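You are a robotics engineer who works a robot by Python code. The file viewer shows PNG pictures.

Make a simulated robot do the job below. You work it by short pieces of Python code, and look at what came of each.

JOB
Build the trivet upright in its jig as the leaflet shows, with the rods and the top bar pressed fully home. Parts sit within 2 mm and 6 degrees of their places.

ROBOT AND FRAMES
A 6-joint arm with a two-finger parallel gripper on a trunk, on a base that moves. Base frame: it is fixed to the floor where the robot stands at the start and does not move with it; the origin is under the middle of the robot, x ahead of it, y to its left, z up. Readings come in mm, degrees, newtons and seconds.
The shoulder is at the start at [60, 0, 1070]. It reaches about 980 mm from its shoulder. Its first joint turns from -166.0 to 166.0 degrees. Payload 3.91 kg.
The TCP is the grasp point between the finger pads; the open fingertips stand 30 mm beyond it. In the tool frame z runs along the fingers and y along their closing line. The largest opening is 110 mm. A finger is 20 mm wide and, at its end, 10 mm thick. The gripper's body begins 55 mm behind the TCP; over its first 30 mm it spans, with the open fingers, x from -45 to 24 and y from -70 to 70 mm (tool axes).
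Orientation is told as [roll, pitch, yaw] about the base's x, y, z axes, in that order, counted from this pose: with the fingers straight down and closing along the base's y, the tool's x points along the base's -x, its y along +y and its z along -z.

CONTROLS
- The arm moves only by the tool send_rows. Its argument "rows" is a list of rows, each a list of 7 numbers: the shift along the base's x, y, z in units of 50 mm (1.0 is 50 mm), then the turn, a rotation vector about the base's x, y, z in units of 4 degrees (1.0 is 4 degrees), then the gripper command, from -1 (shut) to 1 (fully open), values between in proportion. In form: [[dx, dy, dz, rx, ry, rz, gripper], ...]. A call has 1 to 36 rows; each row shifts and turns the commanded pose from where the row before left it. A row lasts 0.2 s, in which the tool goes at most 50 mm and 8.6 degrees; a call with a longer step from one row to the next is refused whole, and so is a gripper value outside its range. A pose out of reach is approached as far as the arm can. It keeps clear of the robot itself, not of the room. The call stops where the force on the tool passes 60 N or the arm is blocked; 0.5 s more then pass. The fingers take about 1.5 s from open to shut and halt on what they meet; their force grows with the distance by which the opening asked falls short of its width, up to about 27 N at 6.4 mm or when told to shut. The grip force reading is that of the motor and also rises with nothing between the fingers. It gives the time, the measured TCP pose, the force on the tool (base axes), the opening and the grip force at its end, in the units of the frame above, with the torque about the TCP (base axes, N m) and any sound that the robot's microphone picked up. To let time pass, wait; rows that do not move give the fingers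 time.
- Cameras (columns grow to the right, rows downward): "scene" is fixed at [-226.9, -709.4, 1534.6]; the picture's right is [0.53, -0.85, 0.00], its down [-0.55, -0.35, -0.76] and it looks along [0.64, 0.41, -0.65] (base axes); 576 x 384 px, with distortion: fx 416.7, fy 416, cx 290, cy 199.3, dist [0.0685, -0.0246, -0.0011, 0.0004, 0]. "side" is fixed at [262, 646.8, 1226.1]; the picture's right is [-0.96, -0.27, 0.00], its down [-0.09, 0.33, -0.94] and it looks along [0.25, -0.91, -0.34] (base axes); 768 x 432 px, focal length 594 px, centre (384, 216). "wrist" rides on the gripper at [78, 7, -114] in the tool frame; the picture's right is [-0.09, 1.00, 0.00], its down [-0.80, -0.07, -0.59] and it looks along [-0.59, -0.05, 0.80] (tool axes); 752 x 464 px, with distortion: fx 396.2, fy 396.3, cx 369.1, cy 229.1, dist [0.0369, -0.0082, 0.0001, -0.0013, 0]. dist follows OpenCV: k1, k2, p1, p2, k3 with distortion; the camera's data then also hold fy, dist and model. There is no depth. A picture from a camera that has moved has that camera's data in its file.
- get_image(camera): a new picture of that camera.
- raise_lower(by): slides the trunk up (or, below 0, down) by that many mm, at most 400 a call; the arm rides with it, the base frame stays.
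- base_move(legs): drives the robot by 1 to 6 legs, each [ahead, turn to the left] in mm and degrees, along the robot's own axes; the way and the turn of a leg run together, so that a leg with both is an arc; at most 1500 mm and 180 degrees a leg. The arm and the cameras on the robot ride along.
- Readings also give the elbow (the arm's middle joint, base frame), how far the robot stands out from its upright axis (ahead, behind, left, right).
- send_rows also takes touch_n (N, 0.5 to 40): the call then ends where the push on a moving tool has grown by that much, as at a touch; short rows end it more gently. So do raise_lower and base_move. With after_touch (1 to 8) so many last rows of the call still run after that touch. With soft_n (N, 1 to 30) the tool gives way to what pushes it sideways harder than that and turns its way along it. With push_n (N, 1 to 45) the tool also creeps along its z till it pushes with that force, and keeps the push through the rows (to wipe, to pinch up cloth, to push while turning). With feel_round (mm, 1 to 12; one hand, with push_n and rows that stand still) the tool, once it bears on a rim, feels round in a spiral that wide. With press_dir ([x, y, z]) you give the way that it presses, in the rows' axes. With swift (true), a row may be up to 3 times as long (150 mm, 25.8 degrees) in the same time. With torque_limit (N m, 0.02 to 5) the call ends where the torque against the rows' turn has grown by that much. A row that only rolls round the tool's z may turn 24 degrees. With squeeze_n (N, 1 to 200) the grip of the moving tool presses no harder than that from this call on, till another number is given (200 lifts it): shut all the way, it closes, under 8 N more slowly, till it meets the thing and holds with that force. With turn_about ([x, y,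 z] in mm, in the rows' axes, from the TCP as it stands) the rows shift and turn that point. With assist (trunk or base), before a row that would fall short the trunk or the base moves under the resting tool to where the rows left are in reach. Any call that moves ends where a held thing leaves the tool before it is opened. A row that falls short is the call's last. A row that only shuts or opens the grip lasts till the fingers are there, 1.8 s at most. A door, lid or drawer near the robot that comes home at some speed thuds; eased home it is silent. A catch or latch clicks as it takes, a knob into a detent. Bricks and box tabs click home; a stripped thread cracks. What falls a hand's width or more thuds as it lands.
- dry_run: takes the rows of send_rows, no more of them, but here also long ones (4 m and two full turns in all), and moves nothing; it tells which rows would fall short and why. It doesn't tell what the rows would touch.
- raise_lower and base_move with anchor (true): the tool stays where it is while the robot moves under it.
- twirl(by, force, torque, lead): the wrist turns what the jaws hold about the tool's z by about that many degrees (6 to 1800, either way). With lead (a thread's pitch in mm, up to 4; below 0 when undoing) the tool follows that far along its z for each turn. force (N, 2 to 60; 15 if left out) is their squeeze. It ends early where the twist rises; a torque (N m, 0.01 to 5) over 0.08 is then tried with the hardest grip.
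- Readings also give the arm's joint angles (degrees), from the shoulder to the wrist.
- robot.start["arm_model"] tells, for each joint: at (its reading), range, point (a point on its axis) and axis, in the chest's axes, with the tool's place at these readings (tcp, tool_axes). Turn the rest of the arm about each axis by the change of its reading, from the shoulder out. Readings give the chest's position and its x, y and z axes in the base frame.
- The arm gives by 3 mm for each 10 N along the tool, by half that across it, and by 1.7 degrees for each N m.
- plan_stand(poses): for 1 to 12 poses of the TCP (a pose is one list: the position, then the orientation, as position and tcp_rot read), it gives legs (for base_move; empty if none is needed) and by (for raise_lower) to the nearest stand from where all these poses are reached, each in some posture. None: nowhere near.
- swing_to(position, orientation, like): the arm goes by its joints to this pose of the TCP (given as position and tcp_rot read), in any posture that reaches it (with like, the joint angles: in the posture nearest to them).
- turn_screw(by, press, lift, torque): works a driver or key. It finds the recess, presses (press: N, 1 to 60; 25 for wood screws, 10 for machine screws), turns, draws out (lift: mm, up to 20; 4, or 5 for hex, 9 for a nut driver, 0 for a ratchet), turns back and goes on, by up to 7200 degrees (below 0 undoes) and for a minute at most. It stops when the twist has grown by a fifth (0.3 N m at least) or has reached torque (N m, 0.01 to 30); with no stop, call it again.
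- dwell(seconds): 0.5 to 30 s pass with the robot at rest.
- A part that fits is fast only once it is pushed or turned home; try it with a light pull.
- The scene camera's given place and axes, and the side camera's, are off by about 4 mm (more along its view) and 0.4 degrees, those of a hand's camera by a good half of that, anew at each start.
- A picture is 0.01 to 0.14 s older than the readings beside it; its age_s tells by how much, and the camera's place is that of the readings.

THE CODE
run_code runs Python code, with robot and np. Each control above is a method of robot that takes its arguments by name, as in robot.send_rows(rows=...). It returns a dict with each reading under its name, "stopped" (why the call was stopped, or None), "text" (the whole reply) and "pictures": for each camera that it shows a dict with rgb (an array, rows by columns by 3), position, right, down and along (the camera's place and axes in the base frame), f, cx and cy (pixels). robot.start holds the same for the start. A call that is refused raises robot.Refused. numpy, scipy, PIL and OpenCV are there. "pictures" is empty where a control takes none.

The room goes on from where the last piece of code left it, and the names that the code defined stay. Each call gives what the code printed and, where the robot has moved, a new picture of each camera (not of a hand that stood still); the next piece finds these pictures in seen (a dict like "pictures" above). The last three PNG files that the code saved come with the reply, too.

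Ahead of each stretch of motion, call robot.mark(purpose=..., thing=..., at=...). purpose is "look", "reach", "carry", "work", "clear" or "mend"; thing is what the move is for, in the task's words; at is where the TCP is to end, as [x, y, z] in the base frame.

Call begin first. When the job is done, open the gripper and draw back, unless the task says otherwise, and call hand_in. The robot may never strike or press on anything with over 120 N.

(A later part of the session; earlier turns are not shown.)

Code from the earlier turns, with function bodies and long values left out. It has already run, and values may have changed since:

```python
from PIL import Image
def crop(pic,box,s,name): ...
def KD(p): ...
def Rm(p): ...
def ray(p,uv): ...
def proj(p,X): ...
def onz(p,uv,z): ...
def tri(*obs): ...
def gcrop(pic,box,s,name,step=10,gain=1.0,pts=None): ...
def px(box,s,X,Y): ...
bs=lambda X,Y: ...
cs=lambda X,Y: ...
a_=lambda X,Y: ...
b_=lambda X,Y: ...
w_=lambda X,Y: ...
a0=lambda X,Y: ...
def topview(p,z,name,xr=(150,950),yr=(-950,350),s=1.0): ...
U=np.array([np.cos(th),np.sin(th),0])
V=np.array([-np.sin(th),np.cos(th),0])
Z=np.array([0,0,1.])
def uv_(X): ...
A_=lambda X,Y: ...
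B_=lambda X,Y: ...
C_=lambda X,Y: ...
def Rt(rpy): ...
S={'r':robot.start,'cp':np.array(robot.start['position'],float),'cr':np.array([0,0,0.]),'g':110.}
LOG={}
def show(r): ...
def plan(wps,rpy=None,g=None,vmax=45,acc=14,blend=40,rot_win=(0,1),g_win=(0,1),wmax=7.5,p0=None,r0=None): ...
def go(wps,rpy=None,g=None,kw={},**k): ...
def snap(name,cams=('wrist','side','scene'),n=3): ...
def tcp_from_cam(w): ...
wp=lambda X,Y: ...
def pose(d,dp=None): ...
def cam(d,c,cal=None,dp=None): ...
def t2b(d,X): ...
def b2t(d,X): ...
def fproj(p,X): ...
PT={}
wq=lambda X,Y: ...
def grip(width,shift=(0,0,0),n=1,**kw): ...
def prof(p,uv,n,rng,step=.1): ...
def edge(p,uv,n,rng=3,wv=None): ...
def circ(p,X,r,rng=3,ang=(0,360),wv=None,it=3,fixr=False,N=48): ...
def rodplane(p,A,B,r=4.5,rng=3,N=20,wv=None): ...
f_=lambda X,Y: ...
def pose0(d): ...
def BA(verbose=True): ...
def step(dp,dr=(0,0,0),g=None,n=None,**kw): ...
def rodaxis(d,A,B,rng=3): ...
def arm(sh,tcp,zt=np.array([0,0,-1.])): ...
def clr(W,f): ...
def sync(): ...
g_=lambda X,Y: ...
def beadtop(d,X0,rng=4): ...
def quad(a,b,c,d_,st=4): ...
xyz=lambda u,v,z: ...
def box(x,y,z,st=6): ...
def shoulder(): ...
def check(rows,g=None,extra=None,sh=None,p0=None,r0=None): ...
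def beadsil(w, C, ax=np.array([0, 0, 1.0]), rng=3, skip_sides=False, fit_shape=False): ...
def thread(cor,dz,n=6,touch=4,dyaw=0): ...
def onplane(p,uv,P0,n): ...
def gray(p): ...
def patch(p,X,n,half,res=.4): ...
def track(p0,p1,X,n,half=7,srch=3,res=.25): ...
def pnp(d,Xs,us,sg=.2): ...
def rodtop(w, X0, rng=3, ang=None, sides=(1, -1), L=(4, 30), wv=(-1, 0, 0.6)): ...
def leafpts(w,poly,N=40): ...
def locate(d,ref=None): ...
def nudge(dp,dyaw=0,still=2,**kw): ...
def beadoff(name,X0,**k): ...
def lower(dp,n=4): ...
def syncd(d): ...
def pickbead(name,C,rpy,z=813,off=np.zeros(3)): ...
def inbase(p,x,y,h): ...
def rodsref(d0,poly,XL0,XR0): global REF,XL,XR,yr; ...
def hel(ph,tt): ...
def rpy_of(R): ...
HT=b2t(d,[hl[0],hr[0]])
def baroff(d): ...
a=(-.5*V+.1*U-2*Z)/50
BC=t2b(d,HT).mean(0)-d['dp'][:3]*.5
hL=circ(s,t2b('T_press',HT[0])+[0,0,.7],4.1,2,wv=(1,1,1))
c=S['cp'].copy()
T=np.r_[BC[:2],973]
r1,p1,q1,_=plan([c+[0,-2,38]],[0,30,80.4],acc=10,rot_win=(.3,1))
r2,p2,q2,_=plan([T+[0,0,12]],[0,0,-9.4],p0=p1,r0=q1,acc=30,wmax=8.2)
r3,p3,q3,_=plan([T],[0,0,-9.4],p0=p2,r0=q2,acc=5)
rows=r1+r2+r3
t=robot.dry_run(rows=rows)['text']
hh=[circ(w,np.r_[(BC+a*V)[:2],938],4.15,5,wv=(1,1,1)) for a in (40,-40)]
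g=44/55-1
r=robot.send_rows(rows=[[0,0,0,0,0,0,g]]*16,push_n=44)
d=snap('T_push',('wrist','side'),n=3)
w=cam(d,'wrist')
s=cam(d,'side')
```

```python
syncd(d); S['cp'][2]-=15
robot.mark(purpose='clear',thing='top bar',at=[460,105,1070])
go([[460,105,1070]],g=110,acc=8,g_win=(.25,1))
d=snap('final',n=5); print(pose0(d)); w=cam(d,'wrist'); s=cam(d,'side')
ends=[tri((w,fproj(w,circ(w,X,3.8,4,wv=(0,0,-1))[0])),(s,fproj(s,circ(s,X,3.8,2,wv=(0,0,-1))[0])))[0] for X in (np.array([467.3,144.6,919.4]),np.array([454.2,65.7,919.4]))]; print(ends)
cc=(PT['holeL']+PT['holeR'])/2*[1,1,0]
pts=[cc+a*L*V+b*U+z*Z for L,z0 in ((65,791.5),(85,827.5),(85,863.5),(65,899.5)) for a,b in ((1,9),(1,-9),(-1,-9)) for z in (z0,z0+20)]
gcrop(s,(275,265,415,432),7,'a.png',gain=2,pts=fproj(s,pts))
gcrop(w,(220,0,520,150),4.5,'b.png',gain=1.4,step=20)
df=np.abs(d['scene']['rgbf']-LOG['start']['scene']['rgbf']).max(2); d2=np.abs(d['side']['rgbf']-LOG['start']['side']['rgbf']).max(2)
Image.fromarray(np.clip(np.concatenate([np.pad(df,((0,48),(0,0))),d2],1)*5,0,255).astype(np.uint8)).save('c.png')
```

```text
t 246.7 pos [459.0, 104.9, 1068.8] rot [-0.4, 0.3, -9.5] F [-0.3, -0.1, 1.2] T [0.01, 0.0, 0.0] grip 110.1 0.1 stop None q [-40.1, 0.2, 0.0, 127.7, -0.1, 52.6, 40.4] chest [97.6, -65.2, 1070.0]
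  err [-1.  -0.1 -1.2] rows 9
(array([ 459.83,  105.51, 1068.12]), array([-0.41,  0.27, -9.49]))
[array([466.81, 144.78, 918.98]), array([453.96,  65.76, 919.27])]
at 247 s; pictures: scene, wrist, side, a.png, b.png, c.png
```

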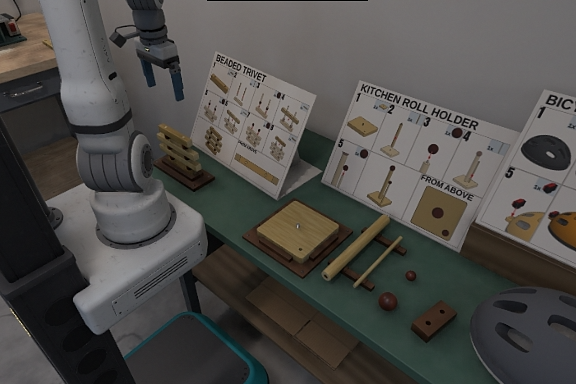

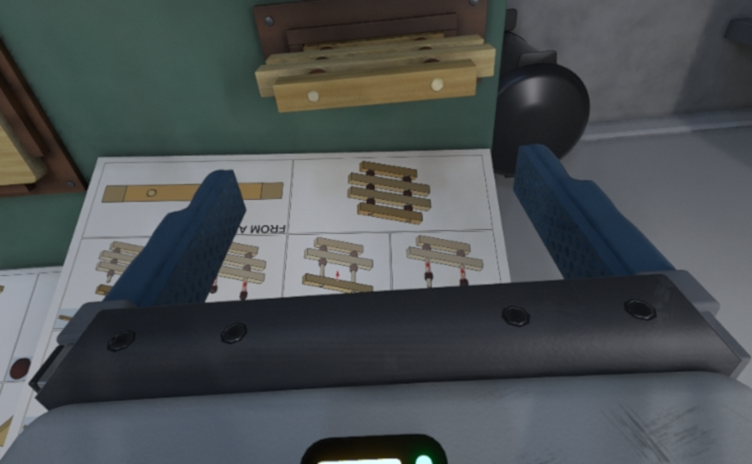

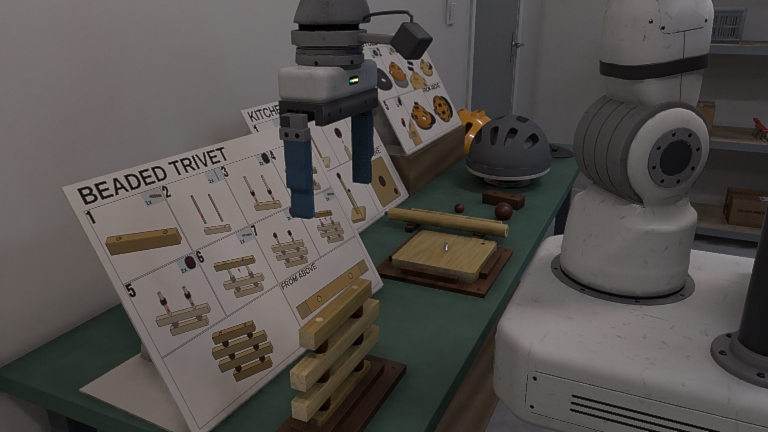

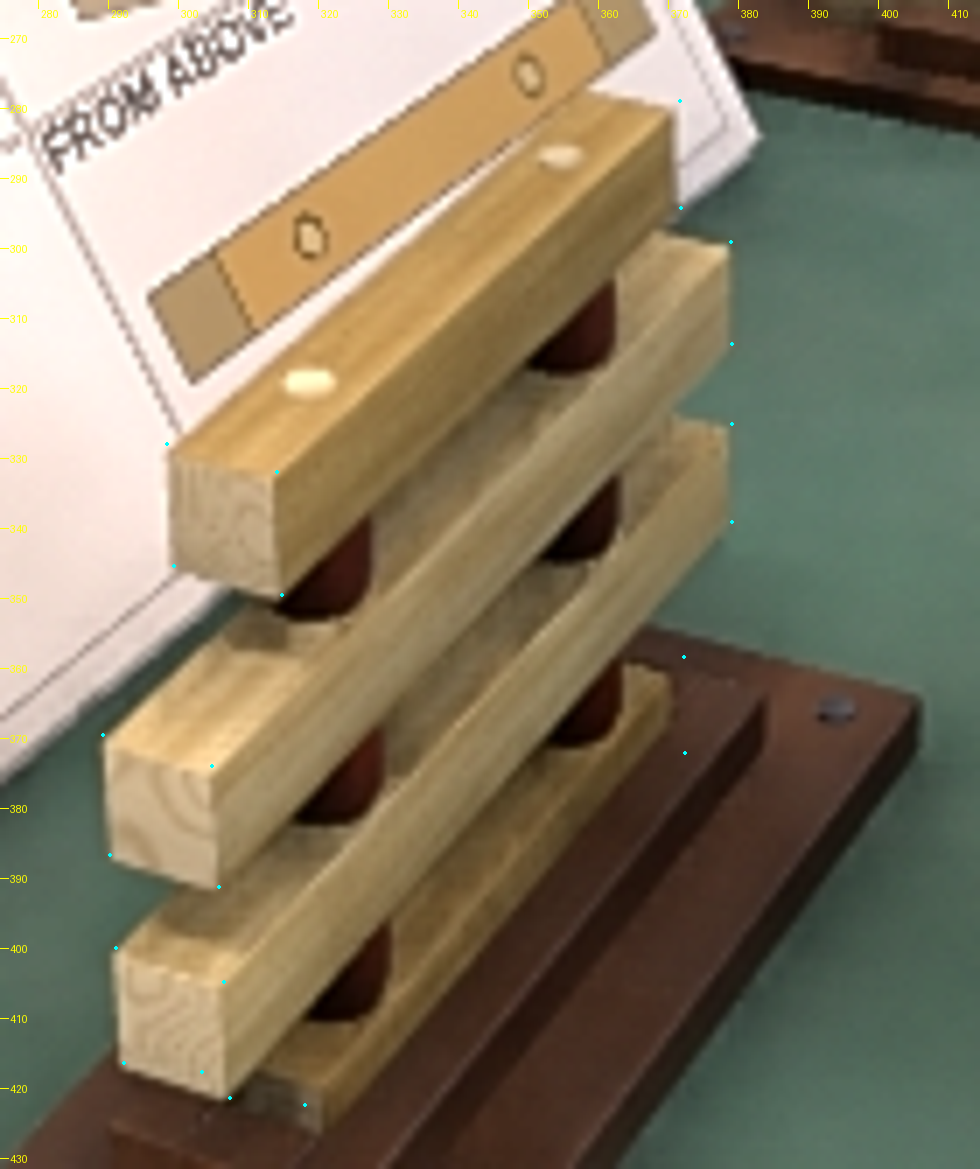

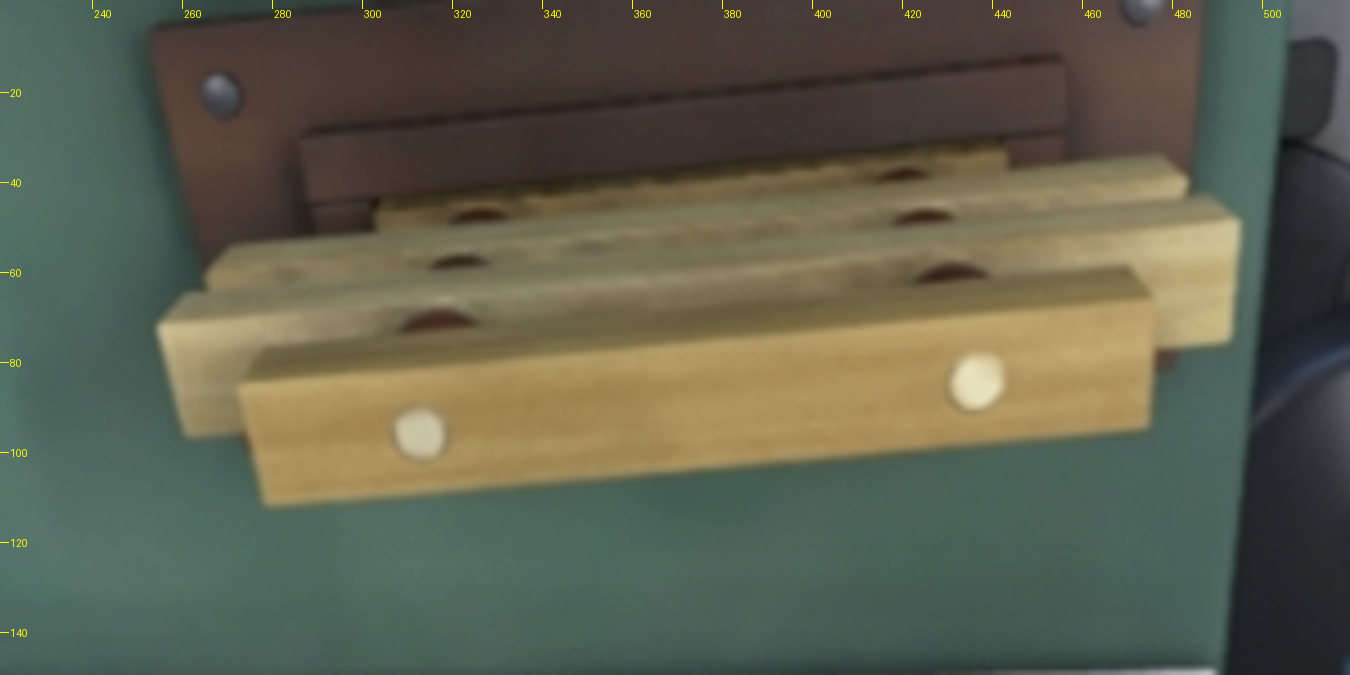

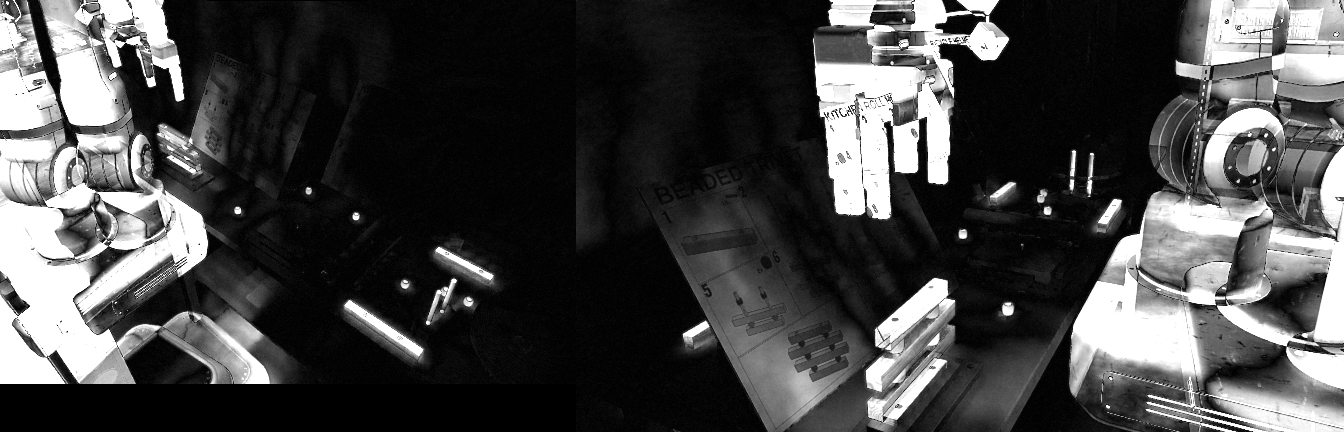

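Request:
hand_in()

```text
Handed in.
```

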